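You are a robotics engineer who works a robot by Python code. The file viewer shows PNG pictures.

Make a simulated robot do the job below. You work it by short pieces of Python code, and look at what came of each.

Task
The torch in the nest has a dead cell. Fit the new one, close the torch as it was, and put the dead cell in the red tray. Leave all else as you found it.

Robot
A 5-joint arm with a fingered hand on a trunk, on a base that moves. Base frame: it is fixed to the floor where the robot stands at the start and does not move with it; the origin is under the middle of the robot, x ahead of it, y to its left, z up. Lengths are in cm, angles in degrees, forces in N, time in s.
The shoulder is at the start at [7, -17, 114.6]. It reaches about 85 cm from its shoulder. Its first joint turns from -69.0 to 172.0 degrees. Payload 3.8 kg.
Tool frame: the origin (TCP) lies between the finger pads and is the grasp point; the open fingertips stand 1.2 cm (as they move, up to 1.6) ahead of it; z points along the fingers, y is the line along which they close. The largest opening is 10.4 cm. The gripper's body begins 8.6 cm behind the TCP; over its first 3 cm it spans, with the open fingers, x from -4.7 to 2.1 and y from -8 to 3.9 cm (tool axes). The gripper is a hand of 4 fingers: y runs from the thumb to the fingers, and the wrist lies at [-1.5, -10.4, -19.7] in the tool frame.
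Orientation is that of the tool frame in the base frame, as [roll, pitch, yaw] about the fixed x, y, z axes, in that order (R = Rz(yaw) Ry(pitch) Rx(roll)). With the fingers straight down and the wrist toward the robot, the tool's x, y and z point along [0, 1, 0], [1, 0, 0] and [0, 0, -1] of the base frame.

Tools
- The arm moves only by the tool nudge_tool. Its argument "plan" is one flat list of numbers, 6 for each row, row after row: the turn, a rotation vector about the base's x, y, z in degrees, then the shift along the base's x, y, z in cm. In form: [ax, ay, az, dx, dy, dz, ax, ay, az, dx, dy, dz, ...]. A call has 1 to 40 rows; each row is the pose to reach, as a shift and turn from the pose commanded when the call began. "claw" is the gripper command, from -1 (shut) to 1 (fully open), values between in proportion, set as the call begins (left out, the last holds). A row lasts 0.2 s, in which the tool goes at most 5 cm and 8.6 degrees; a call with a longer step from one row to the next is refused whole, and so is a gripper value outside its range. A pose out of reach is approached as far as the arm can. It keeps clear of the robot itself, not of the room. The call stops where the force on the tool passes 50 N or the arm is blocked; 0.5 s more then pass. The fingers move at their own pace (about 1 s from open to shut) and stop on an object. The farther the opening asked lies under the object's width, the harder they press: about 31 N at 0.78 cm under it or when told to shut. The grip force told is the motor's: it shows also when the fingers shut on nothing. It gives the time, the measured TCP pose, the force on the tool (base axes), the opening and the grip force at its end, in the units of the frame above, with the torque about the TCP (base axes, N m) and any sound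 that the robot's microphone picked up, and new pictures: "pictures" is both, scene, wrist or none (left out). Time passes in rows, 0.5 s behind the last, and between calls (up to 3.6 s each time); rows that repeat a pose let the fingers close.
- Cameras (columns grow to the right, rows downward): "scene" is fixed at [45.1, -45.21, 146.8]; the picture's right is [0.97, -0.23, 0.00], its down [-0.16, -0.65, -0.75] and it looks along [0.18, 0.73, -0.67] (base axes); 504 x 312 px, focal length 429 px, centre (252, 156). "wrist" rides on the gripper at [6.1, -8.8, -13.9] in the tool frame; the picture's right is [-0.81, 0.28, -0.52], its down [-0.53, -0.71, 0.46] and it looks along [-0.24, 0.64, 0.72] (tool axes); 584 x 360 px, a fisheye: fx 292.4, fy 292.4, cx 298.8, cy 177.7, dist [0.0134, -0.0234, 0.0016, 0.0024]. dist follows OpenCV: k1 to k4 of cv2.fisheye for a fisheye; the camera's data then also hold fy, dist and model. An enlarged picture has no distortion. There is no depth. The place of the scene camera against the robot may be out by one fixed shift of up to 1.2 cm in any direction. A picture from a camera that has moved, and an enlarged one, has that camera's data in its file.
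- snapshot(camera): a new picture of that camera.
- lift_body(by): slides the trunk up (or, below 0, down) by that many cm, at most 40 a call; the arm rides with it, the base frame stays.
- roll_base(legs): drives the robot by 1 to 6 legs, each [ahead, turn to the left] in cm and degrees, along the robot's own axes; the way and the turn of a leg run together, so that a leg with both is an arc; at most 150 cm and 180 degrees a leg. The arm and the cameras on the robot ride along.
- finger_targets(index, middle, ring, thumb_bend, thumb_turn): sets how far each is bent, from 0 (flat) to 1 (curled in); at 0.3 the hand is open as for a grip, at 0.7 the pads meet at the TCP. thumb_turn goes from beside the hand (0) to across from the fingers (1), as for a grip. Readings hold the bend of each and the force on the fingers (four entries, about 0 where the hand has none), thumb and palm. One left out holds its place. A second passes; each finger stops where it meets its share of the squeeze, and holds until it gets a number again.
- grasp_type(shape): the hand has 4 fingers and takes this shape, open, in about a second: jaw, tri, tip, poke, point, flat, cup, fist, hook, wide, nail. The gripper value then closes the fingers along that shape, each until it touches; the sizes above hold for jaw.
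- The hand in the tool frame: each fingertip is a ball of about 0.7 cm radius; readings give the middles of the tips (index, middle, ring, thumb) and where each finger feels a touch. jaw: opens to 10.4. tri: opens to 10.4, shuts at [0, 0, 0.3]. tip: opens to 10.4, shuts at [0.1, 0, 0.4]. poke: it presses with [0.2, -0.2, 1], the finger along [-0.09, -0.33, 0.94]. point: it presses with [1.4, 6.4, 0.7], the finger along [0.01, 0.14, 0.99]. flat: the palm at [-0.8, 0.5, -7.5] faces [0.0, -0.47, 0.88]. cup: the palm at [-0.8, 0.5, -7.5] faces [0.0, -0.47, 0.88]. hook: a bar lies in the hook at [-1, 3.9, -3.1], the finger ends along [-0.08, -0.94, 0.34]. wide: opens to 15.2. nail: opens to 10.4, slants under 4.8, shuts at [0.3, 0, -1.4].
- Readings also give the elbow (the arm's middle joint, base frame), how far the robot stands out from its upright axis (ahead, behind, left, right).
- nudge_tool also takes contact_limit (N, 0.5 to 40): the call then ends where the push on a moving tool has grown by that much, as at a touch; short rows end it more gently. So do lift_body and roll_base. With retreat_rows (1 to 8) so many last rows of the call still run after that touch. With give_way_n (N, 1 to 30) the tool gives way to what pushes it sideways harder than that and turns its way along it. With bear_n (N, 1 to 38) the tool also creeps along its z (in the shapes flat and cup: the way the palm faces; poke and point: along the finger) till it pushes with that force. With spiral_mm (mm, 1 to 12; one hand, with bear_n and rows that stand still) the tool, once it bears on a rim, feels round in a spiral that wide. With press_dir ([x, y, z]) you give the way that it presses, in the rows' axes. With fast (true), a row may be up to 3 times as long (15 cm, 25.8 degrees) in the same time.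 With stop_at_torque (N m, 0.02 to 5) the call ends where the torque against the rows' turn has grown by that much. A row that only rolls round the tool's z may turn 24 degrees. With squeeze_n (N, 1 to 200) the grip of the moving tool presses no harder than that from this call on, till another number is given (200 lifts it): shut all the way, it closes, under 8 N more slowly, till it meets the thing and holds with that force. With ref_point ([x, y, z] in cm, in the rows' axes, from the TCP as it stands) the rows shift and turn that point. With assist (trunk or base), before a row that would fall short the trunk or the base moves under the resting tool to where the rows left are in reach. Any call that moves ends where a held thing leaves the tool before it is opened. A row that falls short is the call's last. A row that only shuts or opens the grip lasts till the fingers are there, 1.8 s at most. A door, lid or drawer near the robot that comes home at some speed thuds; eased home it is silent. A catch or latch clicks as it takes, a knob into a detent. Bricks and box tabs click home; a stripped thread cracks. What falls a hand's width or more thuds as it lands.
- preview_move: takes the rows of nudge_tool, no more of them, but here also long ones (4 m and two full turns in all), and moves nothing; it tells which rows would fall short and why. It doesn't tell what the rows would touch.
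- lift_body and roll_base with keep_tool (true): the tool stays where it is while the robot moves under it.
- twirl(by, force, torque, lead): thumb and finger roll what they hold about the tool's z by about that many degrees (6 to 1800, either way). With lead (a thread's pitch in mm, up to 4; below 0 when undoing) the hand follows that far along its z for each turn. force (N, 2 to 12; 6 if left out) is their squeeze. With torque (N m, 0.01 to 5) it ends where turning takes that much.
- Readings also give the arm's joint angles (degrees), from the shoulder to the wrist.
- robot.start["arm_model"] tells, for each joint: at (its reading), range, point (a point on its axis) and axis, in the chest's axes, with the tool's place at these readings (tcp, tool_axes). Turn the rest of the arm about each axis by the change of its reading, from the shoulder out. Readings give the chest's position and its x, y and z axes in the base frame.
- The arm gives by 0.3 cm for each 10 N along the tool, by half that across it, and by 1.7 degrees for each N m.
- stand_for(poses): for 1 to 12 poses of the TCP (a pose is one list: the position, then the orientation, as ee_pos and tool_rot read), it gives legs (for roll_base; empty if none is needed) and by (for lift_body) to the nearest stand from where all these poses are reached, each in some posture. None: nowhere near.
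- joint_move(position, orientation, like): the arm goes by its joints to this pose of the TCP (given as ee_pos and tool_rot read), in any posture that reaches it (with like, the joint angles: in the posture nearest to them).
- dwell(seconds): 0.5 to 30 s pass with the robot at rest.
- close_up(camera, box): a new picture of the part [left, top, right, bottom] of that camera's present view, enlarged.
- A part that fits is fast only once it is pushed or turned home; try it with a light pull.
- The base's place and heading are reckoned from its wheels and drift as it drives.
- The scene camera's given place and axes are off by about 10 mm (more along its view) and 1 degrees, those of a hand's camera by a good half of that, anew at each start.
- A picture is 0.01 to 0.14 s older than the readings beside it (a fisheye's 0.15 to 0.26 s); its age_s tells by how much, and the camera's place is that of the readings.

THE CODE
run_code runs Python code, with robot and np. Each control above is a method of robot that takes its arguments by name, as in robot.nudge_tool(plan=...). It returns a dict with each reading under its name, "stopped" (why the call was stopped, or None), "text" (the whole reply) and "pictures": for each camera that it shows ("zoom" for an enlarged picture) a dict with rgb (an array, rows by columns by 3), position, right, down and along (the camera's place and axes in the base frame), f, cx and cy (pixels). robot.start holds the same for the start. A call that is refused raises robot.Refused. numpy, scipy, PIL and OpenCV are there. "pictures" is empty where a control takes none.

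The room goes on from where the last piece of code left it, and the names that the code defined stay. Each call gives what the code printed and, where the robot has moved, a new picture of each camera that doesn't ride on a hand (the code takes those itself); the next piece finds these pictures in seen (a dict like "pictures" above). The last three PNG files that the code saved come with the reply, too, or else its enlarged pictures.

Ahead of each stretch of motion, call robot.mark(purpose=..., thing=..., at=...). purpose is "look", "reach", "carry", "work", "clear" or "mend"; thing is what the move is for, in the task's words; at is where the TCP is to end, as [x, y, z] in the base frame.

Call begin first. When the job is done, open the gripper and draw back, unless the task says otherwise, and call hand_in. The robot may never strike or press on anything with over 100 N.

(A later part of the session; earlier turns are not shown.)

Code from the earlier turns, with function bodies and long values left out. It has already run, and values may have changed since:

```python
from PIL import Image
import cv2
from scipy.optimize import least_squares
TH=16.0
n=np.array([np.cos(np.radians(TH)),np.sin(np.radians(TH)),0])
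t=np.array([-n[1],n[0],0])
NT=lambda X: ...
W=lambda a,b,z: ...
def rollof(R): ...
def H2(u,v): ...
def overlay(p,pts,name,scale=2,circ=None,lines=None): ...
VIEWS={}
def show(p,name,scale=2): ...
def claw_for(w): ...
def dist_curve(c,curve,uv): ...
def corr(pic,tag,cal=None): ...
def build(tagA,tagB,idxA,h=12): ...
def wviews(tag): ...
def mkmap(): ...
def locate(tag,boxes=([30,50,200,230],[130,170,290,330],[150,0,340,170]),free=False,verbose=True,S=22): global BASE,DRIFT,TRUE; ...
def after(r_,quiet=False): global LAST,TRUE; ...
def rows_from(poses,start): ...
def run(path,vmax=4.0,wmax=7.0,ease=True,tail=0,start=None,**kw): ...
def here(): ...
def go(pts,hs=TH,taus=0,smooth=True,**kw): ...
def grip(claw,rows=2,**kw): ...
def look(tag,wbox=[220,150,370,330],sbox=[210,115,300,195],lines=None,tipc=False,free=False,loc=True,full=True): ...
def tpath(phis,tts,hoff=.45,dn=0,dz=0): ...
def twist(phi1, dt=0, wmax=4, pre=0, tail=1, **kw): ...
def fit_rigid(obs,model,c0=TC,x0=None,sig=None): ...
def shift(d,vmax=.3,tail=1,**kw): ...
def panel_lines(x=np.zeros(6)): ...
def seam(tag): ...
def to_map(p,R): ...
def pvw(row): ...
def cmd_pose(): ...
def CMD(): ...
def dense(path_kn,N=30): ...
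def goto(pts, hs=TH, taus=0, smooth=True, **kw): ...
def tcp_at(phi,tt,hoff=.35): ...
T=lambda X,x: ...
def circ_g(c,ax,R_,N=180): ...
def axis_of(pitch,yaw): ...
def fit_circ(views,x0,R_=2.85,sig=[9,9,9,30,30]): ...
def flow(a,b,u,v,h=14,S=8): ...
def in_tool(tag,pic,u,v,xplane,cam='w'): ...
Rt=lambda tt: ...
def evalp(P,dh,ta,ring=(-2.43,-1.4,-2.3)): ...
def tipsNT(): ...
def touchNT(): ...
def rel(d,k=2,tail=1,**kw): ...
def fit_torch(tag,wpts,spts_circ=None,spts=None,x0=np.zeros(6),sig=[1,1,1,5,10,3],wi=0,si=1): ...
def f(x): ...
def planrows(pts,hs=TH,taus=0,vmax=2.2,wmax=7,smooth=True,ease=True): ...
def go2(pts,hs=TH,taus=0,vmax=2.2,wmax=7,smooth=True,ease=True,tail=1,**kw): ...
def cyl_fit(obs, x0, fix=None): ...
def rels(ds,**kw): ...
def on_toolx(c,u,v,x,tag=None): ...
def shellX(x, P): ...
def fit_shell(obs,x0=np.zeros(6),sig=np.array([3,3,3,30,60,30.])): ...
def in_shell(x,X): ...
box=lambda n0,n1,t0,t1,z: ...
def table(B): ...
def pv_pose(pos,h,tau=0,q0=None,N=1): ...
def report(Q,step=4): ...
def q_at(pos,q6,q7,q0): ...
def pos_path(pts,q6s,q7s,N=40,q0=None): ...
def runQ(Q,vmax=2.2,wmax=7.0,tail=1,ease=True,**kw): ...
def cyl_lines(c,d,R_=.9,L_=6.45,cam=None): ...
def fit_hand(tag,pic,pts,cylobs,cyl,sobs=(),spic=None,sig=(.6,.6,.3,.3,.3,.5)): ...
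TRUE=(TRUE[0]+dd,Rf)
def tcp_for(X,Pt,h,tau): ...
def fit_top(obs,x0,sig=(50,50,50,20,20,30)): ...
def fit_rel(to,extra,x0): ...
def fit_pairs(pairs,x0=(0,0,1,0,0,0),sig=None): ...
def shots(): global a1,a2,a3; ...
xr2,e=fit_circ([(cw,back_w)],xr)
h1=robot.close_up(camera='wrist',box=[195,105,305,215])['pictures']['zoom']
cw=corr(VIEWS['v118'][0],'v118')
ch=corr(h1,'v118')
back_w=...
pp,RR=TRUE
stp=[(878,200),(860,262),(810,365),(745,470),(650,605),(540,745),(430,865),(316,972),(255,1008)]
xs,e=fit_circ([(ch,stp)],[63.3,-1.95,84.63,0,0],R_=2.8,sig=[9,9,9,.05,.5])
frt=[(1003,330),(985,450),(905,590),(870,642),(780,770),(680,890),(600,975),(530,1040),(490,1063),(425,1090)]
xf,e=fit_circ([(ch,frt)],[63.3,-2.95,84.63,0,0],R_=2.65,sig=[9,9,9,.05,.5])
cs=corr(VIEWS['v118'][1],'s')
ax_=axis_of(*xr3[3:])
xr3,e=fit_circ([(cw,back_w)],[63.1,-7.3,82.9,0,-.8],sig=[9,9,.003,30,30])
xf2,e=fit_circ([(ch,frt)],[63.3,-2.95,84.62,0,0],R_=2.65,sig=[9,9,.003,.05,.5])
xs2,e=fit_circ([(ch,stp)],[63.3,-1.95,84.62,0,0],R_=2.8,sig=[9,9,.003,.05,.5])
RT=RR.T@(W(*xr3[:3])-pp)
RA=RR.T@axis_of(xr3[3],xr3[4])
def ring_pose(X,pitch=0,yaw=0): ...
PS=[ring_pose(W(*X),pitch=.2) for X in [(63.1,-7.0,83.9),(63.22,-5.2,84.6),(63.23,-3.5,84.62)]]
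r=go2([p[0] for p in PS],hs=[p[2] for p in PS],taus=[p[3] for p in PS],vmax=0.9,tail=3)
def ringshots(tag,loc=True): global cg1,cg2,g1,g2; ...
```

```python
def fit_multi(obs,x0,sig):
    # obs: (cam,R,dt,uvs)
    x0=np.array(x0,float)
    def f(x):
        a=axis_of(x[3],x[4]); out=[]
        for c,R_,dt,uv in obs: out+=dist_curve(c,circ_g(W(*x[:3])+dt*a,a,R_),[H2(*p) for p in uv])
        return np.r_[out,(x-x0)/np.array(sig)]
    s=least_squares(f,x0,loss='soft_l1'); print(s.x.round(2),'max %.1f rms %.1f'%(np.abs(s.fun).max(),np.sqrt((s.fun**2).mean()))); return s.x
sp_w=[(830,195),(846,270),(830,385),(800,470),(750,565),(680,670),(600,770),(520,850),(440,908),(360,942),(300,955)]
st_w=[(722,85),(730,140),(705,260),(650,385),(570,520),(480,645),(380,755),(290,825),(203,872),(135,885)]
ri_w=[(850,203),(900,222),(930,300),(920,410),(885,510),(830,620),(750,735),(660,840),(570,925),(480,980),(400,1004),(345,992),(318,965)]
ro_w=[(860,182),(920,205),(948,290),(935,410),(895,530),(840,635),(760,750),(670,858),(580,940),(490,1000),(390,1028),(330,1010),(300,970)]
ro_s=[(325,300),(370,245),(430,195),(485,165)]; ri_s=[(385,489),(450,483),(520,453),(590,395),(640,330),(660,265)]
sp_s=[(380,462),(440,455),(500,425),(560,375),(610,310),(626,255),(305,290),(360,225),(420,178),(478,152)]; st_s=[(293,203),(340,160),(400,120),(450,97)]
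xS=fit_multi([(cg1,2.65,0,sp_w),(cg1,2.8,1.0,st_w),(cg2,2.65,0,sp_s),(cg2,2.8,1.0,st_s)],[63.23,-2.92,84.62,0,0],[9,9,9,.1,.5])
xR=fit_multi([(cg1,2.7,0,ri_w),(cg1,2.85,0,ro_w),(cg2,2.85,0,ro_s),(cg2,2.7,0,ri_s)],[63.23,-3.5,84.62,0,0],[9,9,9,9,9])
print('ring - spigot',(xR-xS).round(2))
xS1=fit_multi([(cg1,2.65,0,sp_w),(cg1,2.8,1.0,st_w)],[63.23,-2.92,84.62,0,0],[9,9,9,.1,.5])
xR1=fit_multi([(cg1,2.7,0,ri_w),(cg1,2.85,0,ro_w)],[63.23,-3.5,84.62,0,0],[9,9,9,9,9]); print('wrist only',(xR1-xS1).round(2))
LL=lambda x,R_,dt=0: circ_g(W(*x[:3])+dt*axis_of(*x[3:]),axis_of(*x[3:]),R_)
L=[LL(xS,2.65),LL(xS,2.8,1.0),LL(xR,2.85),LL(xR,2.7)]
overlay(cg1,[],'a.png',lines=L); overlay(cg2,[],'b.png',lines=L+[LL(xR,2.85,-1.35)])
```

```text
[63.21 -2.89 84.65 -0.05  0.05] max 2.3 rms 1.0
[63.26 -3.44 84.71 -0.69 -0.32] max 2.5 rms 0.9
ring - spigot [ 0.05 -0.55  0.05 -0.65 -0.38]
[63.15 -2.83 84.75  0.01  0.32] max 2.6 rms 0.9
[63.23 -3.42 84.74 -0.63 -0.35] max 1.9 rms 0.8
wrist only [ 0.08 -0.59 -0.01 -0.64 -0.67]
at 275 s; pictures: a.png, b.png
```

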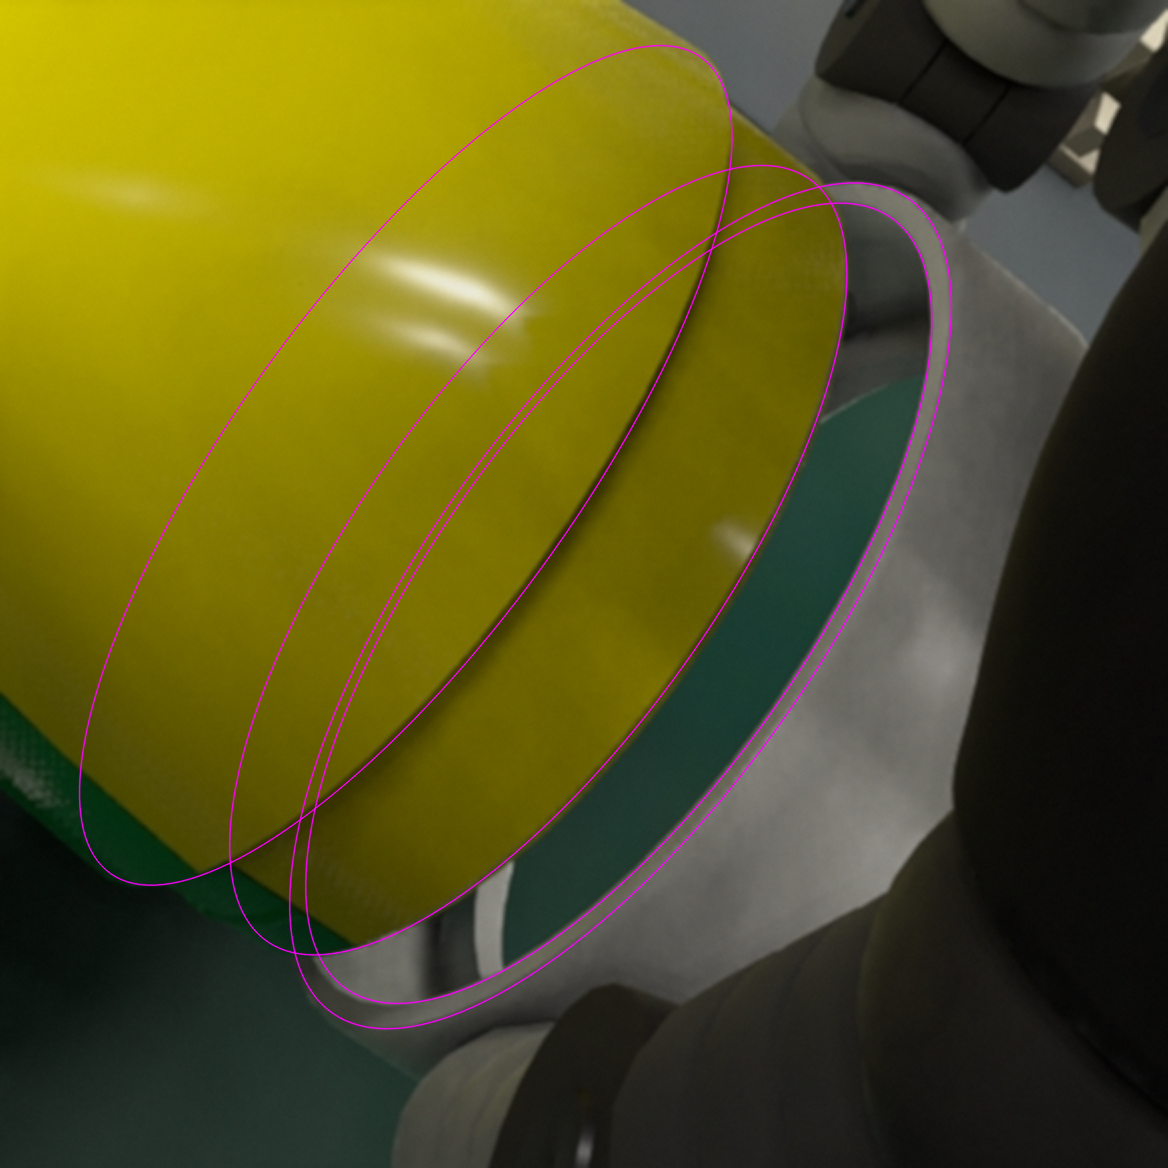

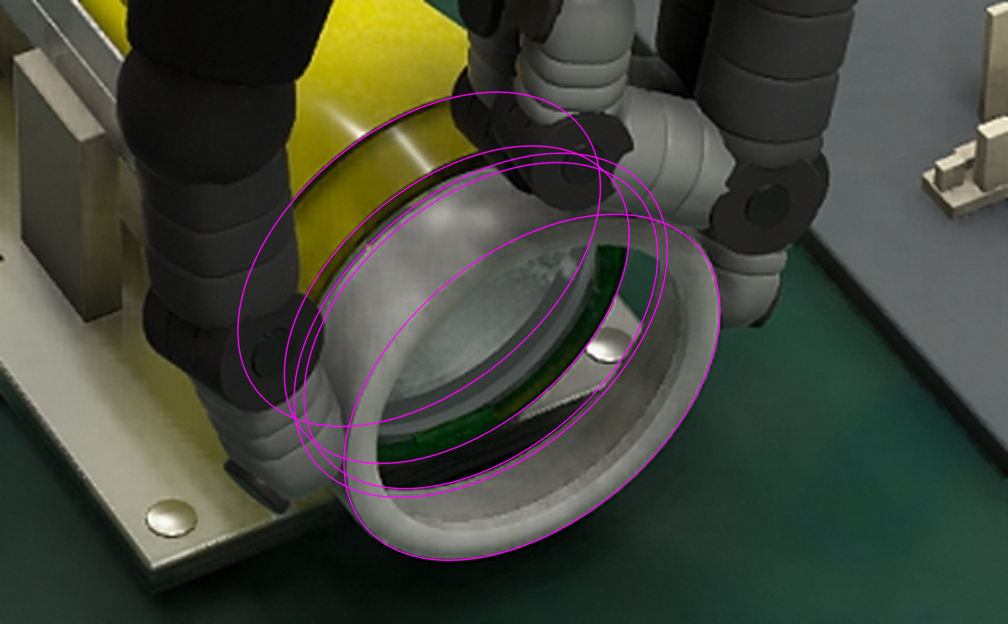

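```python
pp,RR=TRUE; RT=RR.T@(W(*xR[:3])-pp); RA=RR.T@axis_of(xR[3],xR[4]); print(RT,RA)
PS=[ring_pose(W(xS[0]-0.005,tt_,xS[2]+0.01),pitch=pt_,yaw=0) for tt_,pt_ in [(-3.2,-.2),(-2.8,-.1),(-2.2,-.1)]]
robot.mark(purpose='work',thing='white ring of the torch',at=[float(x) for x in ring_pose(W(xS[0],-1.85,xS[2]))[0]])
r=go2([p[0] for p in PS],hs=[p[2] for p in PS],taus=[p[3] for p in PS],vmax=0.16,ease=False,tail=3,contact_limit=3)
assert r is not None
ringshots('v120')
```

```text
[ 0.66 -0.21  0.26] [ 0.99  0.01 -0.12]
t 277.8 stopped: None | map [63.36 -2.99 85.02] yaw 0.6 roll -7.2 tilt 1.3
  F [-1.11 -0.62 -0.1 ] tq [0.   0.04 0.03] w 5.13 ff [7.1, 0.0, 0.0, 0.0, 7.2, 0.1] q [-37.3  41.2 115.2 -51.   50.1] H 137.84 tips [-0.01, 3.22, 0.38] [0.03, -3.48, 0.26]
  > mean force: [-0.12, -0.25, 0.29]
  > touch: [[-0.03, 2.72, 0.44], -, -, [-0.03, -3.03, 0.2]]
  aim [63.42 -2.82 84.99] roll -7.2
locate v120 n 67 inl 65 med 0.37 corr [-0.    0.09 -0.02] [-0.02  0.01  0.27] -> NT [63.38 -2.88 84.97] yaw 0.92 roll -7.21 tilt 1.33
at 278 s; pictures: scene, a.png, b.png
```

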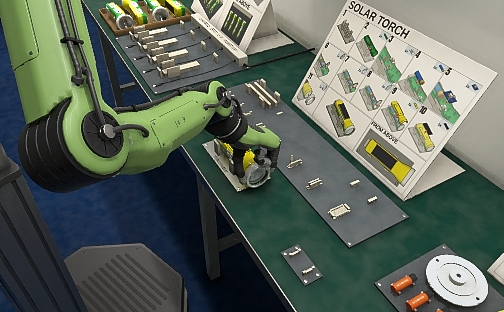

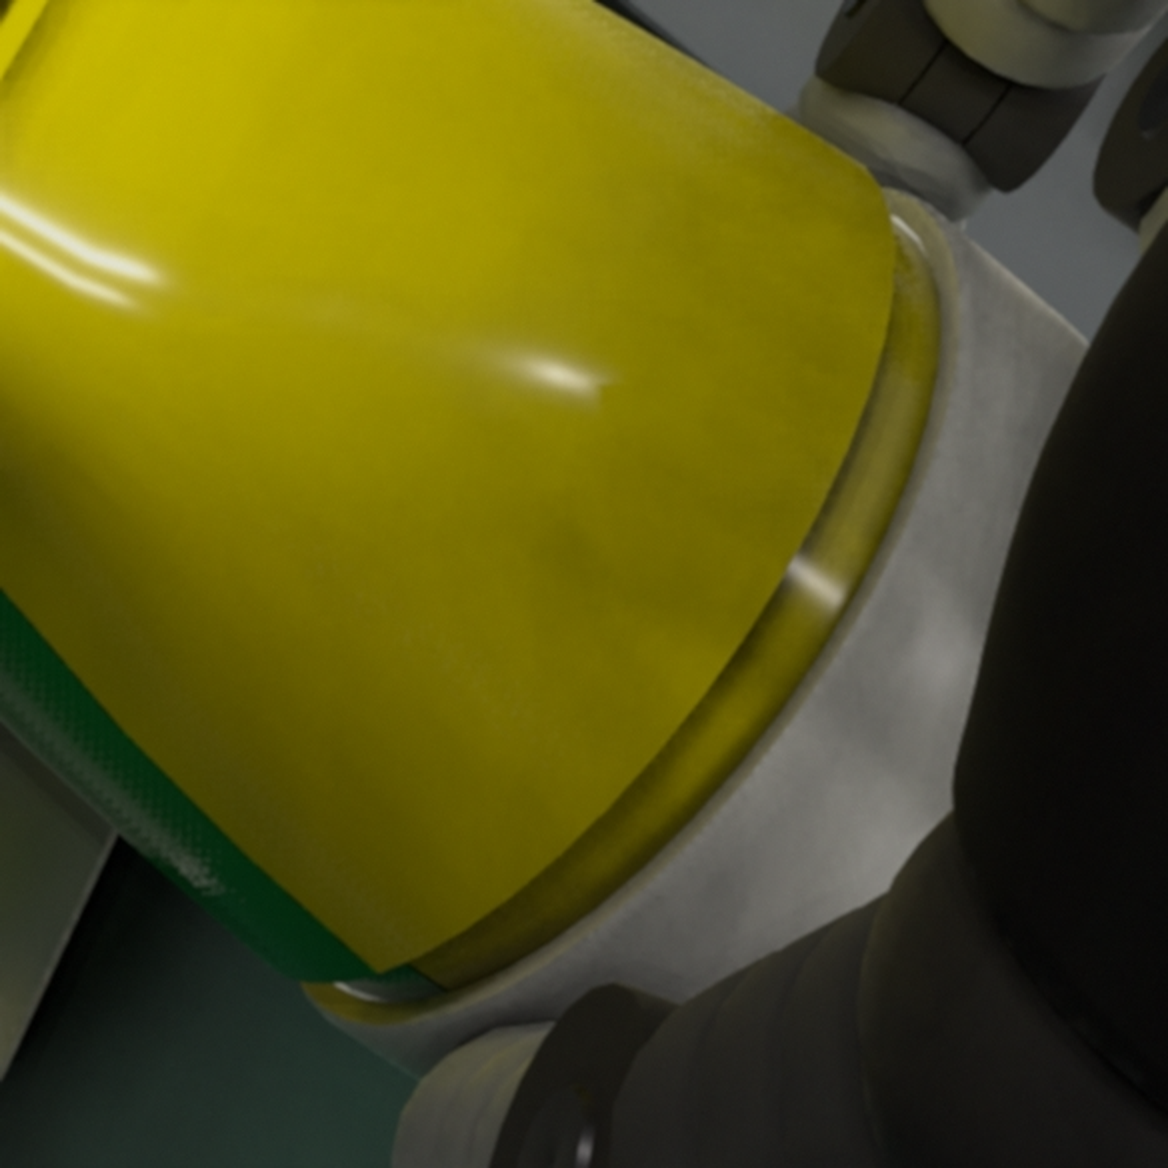

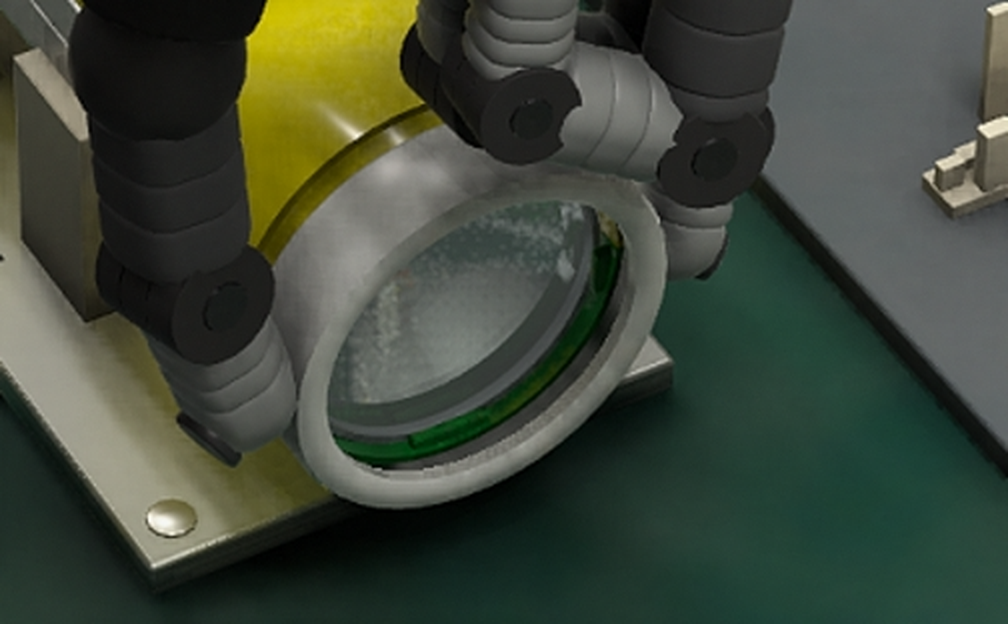

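```python
ds=[(0,d,0) for d in (0.15,0.3,0.42,0.54,0.66,0.78,0.88)]
r=rels(ds+[ds[-1]]*2,contact_limit=8)
ringshots('v121')
```

```text
t 279.8 stopped: None | map [63.32 -2.34 84.99] yaw 0.6 roll -7.3 tilt 1.6
  F [-1.05 -5.84  1.  ] tq [-0.02 -0.02 -0.04] w 5.08 ff [6.9, 0.0, 0.1, 0.0, 7.3, 0.0] q [-36.2  39.5 115.7 -52.6  48.2] H 137.83 tips [-0.08, 3.17, 0.45] [-0.2, -3.46, 0.33]
  > mean force: [1.63, -6.45, 1.02]
  > touch: [[-0.07, 2.67, 0.28], -, -, [-0.18, -2.98, 0.18]]
  > heard: snap
locate v121 n 66 inl 65 med 0.35 corr [0.04 0.07 0.  ] [-0.01  0.02  0.24] -> NT [63.37 -2.28 84.96] yaw 0.80 roll -7.33 tilt 1.63
at 280 s; pictures: scene, a.png, b.png
```

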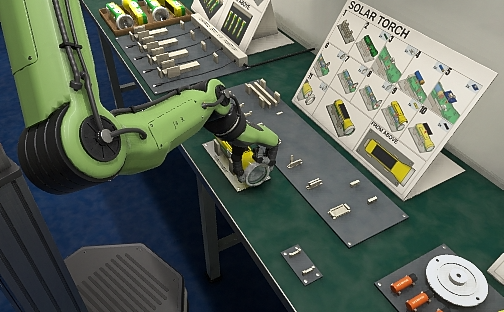

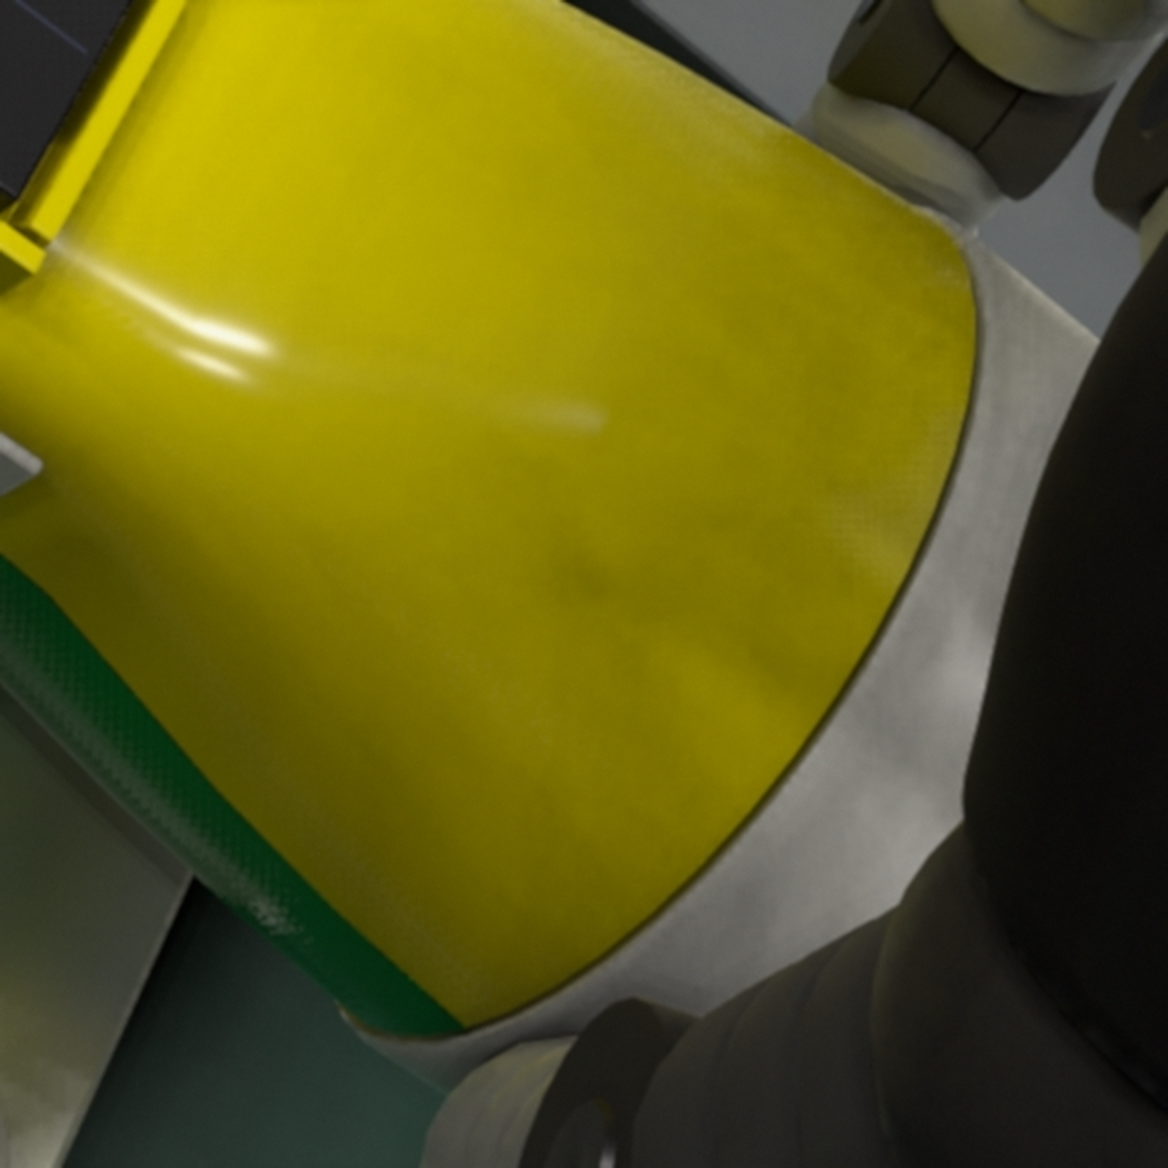

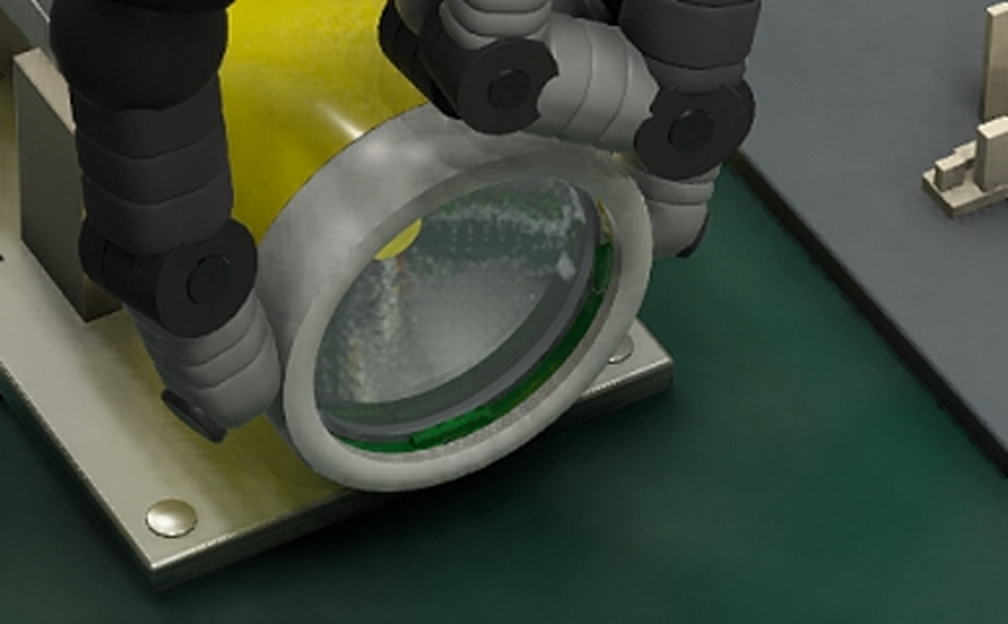

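```python
robot.mark(purpose='work',thing='white ring of the torch',at=[float(x) for x in W(63.4,-2.75,84.96)])
gprev=g2
ds=[(0.02,-d,0) for d in (0.25,0.5,0.72)]
r=rels(ds+[ds[-1]]*3)
ringshots('v122')
xS3=None
```

```text
t 281.2 stopped: None | map [63.45 -2.8  84.96] yaw 0.7 roll -7.2 tilt 1.3
  F [ 0.14 -0.25  0.5 ] tq [-0.01  0.04  0.01] w 5.08 ff [7.1, 0.0, 0.1, 0.0, 7.0, 0.0] q [-37.1  40.8 115.3 -51.3  49.6] H 137.85 tips [-0.03, 3.2, 0.42] [0.08, -3.45, 0.33]
  > mean force: [-0.17, 0.22, 0.69]
  > touch: [[0.02, 2.73, 0.43], -, -, [0.04, -2.94, 0.24]]
locate v122 n 68 inl 67 med 0.36 corr [-0.05  0.13  0.04] [ 0.02 -0.    0.24] -> NT [63.37 -2.65 84.99] yaw 0.96 roll -7.21 tilt 1.32
at 281 s; pictures: scene, a.png, b.png
```

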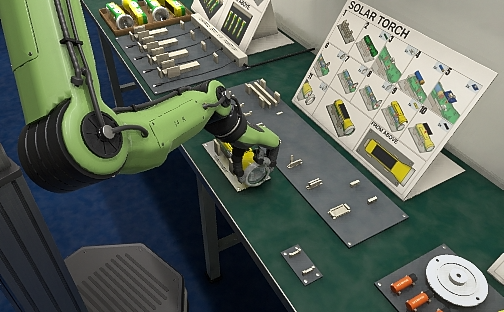

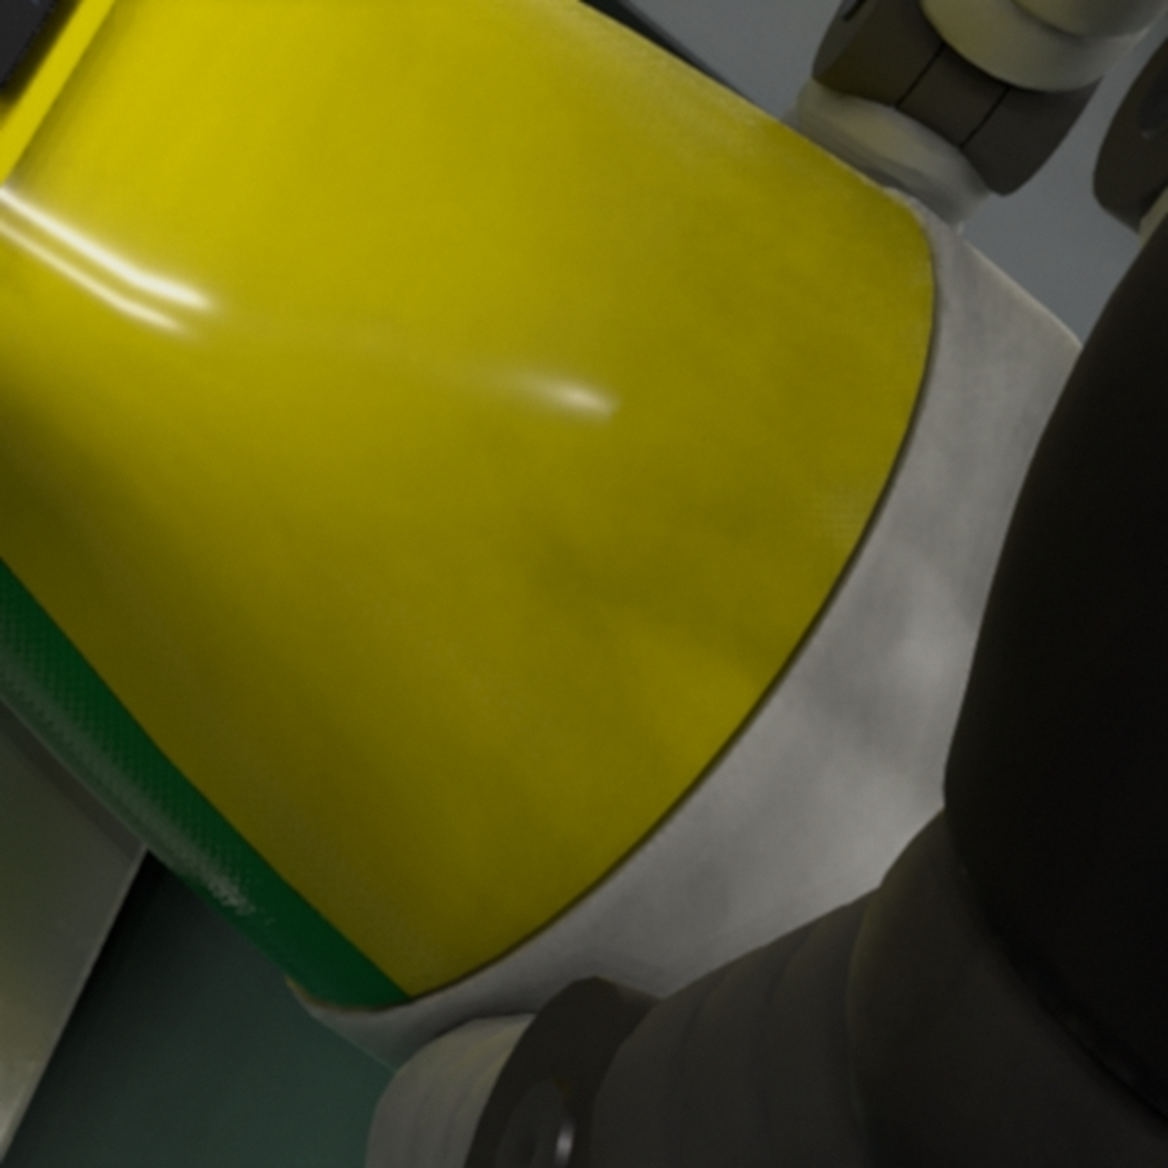

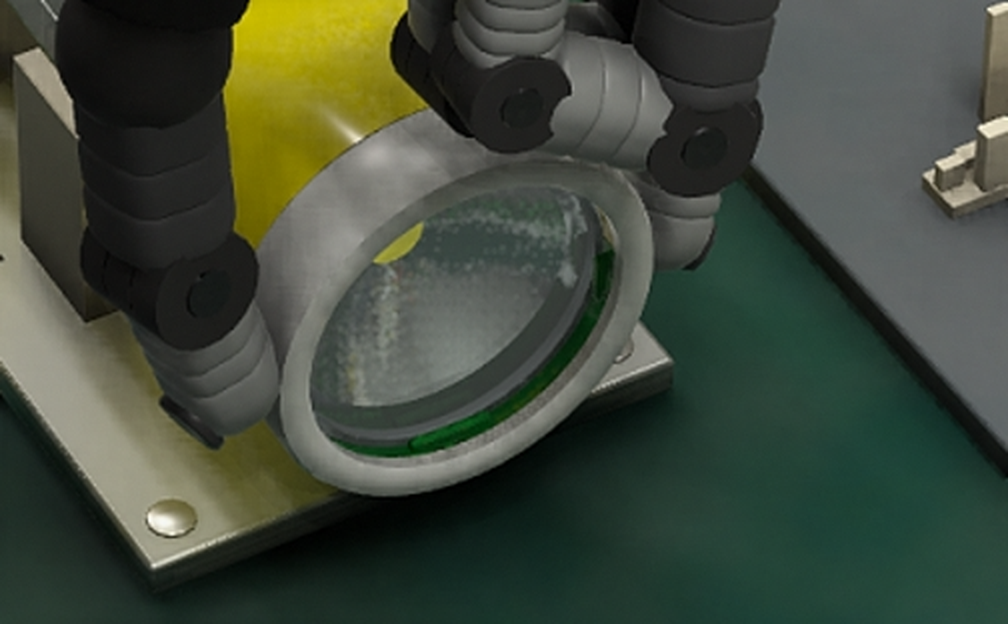

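```python
pts=[W(63.3,-2.6,88.5),W(62.0,-1.0,94),W(58.0,3.0,101)]
rows=planrows(pts,[TH+.9,TH,TH],[1.3,3,5],2.4,7); print(len(rows),robot.preview_move(plan=rows_from(rows,TRUE))['text'],rollof(rows[-1][1]))
robot.mark(purpose='clear',thing='torch',at=[float(x) for x in pts[-1]])
r=grip(claw_for(8.6),rows=1)
r=go2(pts,hs=[TH+.9,TH,TH],taus=[1.3,3,5],vmax=2.4,tail=1,claw=1.0)
assert r is not None
f1=robot.snapshot(camera='wrist')['pictures']['wrist']; f2=robot.close_up(camera='scene',box=[160,85,300,200])['pictures']['zoom']
show(f1,'a.png'); show(f2,'b.png')
```

```text
WARNING ik residual 4.167099149726562
9 every row is in reach
fingertips at the last pose, as now bent (base frame): [[60.7, 19.9, 97.3], [57.8, 20.2, 103.9], [58.2, 19.0, 105.1], [54.3, 18.3, 98.2]] -17.280313711362645
t 282.6 stopped: None | map [63.5  -2.83 84.96] yaw 0.6 roll -7.2 tilt 1.3
  F [-0.21 -0.36  0.5 ] tq [ 0.    0.   -0.03] w 8.65 ff [0.1, 0.1, 0.0, 0.0, 0.1, 0.1] q [-37.   40.8 115.3 -51.3  49.6] H 137.84 tips [0.01, 4.99, 0.42] [0.08, -5.11, 0.32]
  > mean force: [0.02, 0.22, 0.18]
WARNING ik residual 4.167099149738766
t 285.1 stopped: None | map [60.67  2.46 98.06] yaw -0.6 roll -17.1 tilt 6.9
  F [0.88 0.16 0.3 ] tq [-0.02  0.01 -0.01] w 9.97 ff [0.0, 0.1, 0.0, 0.0, 0.0, 0.0] q [-26.9  35.3 143.8 -97.5  35.6] H 137.85 tips [0.04, 5.86, 0.21] [0.02, -5.96, 0.18]
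  aim [60.7   2.53 98.1 ] roll -17.3
at 285 s; pictures: scene, a.png, b.png
```

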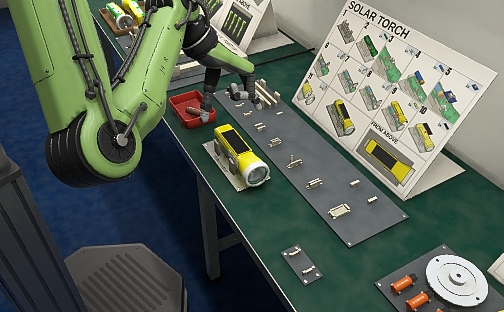

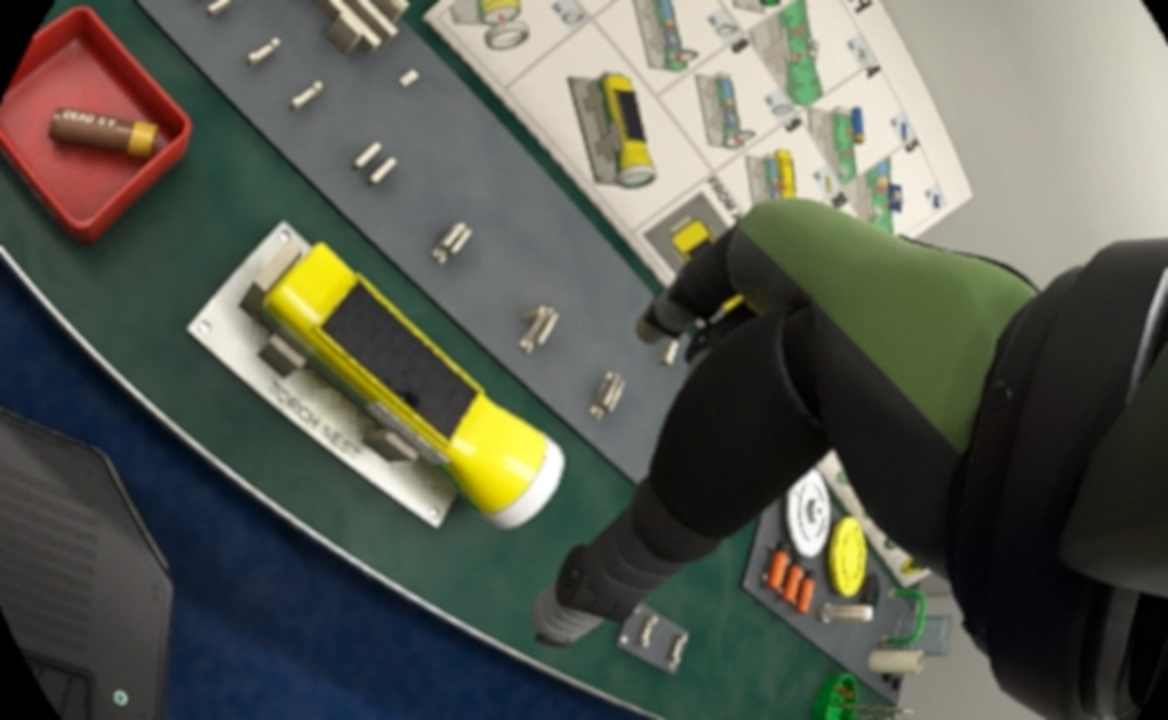

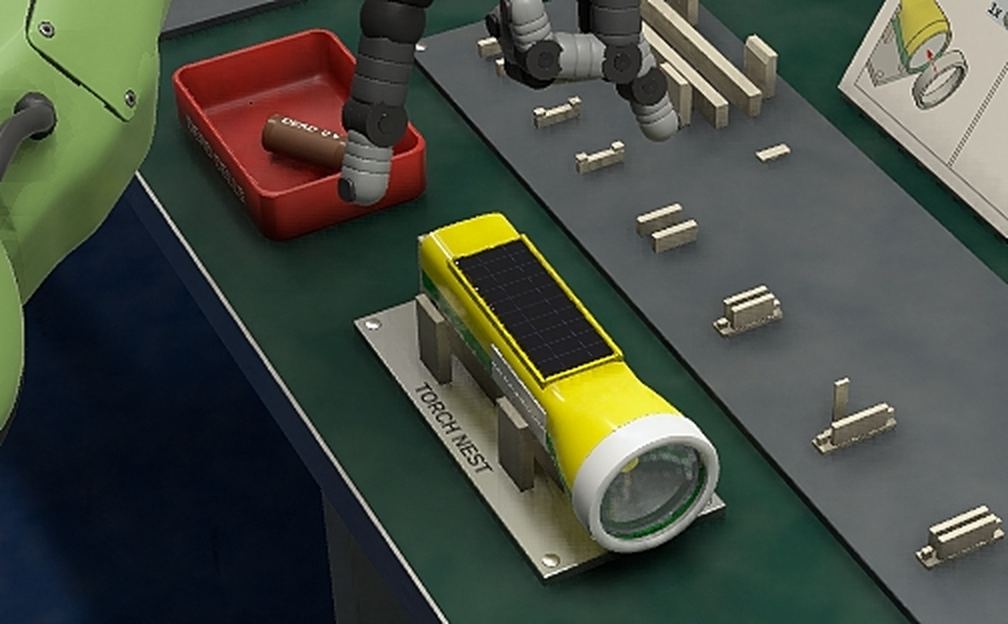

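```python
s0=robot.start['pictures']['scene']['rgb']; s1=robot.snapshot(camera='scene')['pictures']['scene']['rgb']
im=np.vstack([cv2.resize(s,None,fx=2.2,fy=2.2,interpolation=cv2.INTER_CUBIC) for s in (s0,s1)]); Image.fromarray(im).save('a.png')
g=lambda s:cv2.GaussianBlur(s.astype(np.float32),(0,0),0.8)
A,B=g(s0),g(s1); B*=np.median(A/(B+1),axis=(0,1)); d=np.abs(A-B).max(2)
Image.fromarray(cv2.resize(np.clip(d*4,0,255).astype(np.uint8),None,fx=2.2,fy=2.2)).save('b.png')
z=robot.close_up(camera='wrist',box=[110,100,300,280])['pictures']['zoom']; show(z,'c.png')
```

```text
at 285 s; pictures: a.png, b.png, c.png
```

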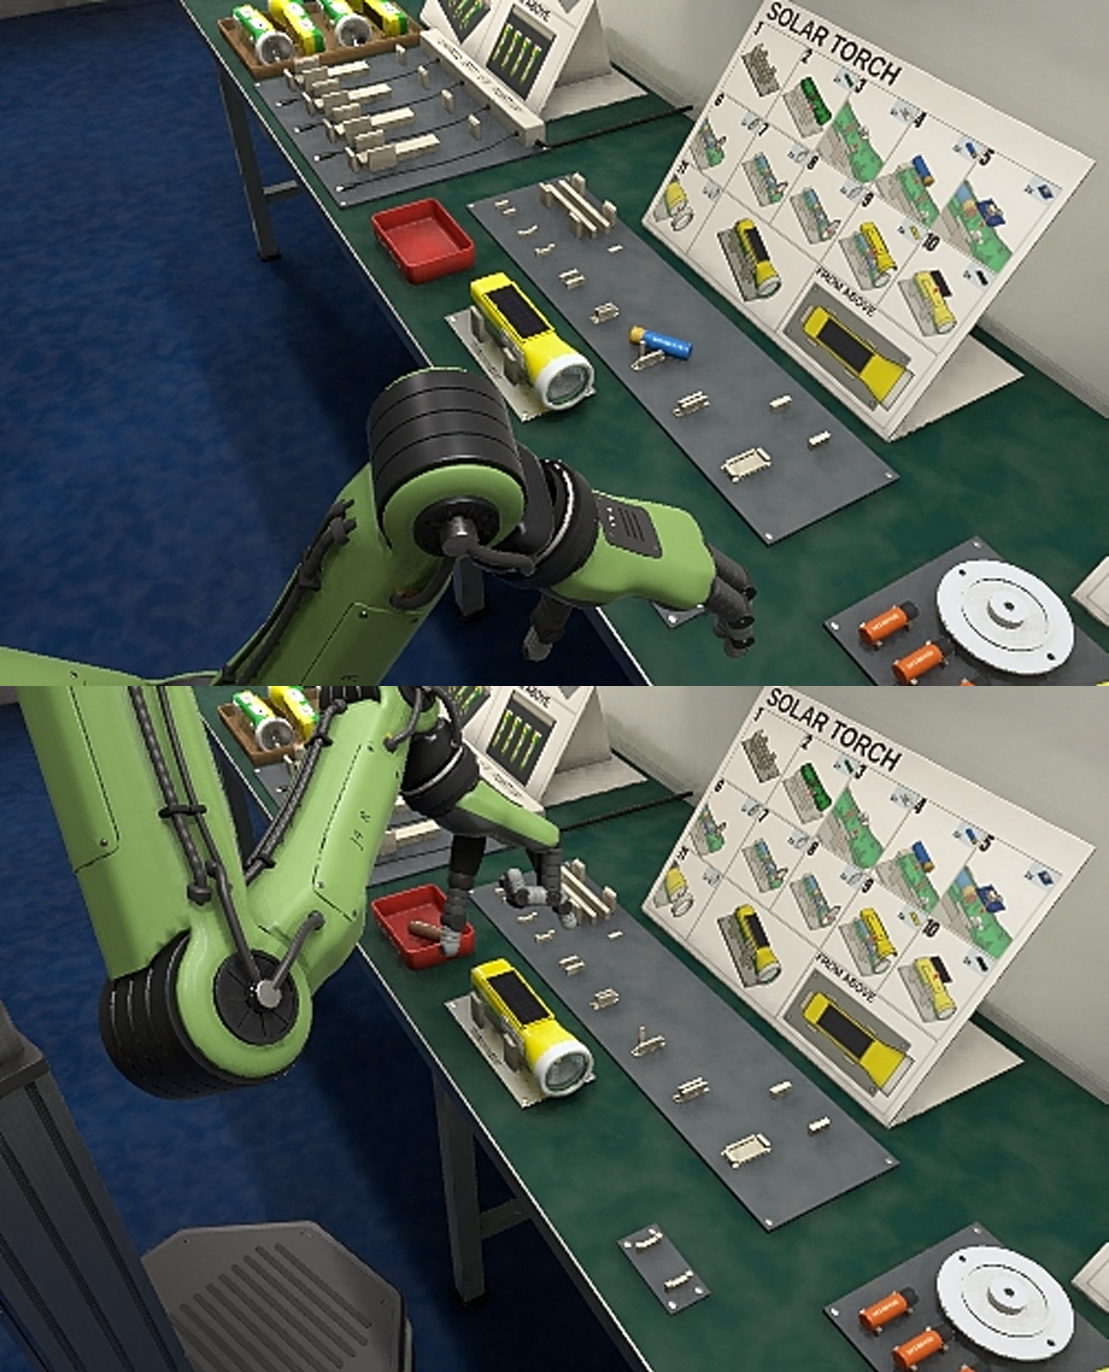

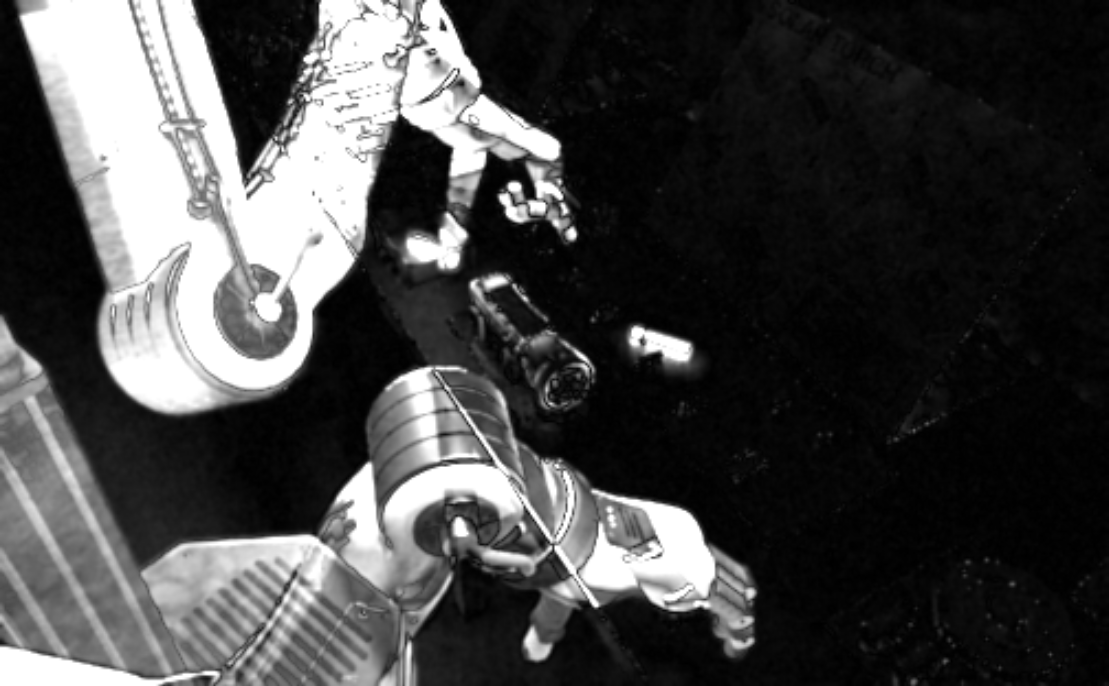

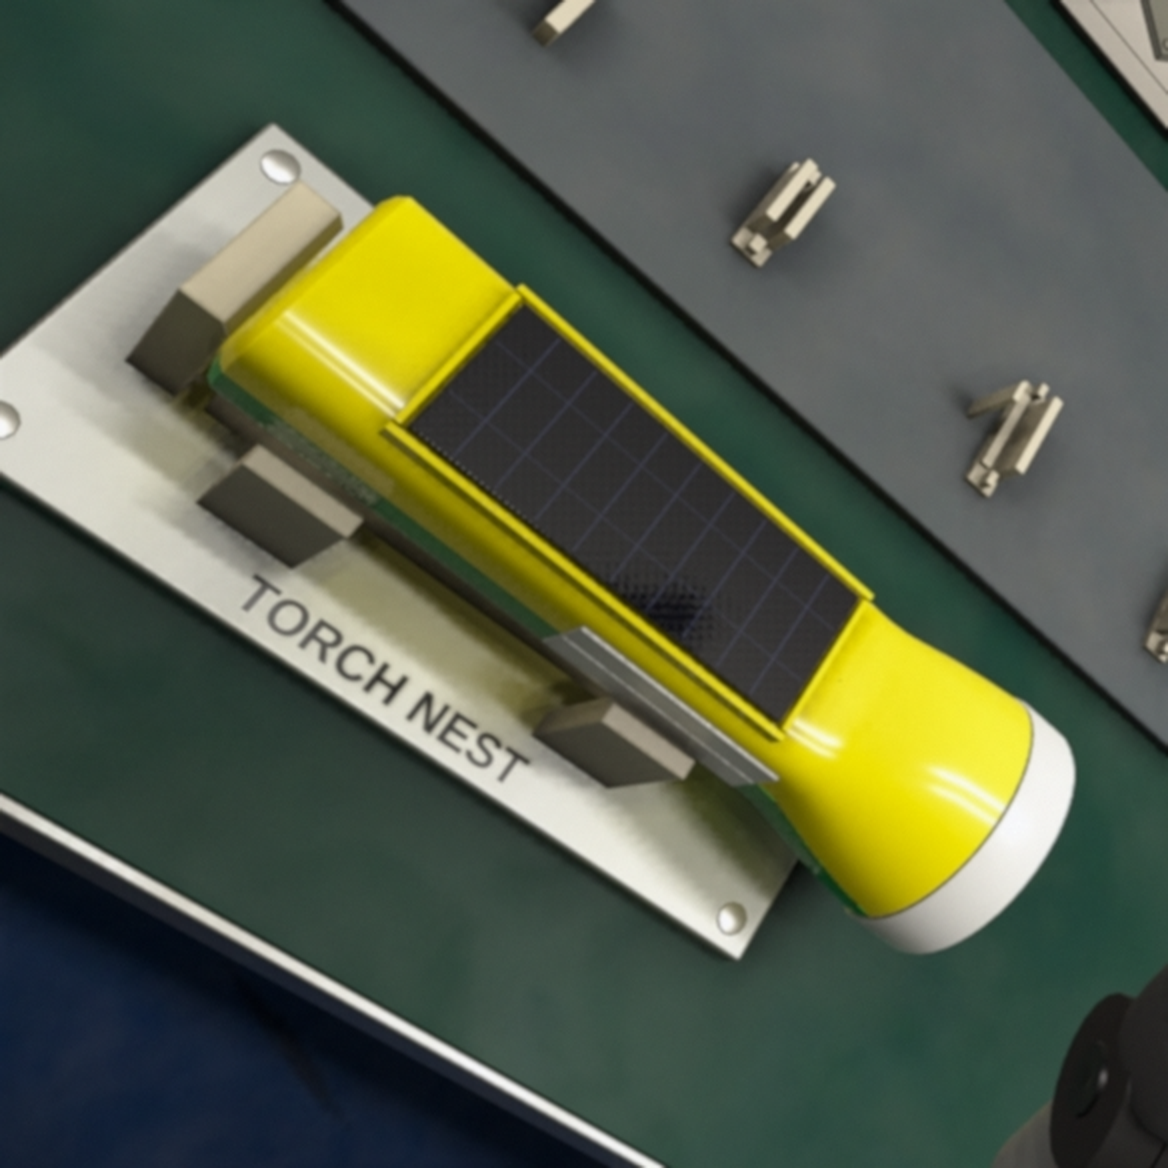

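Request:
hand_in()

```text
Handed in.
```

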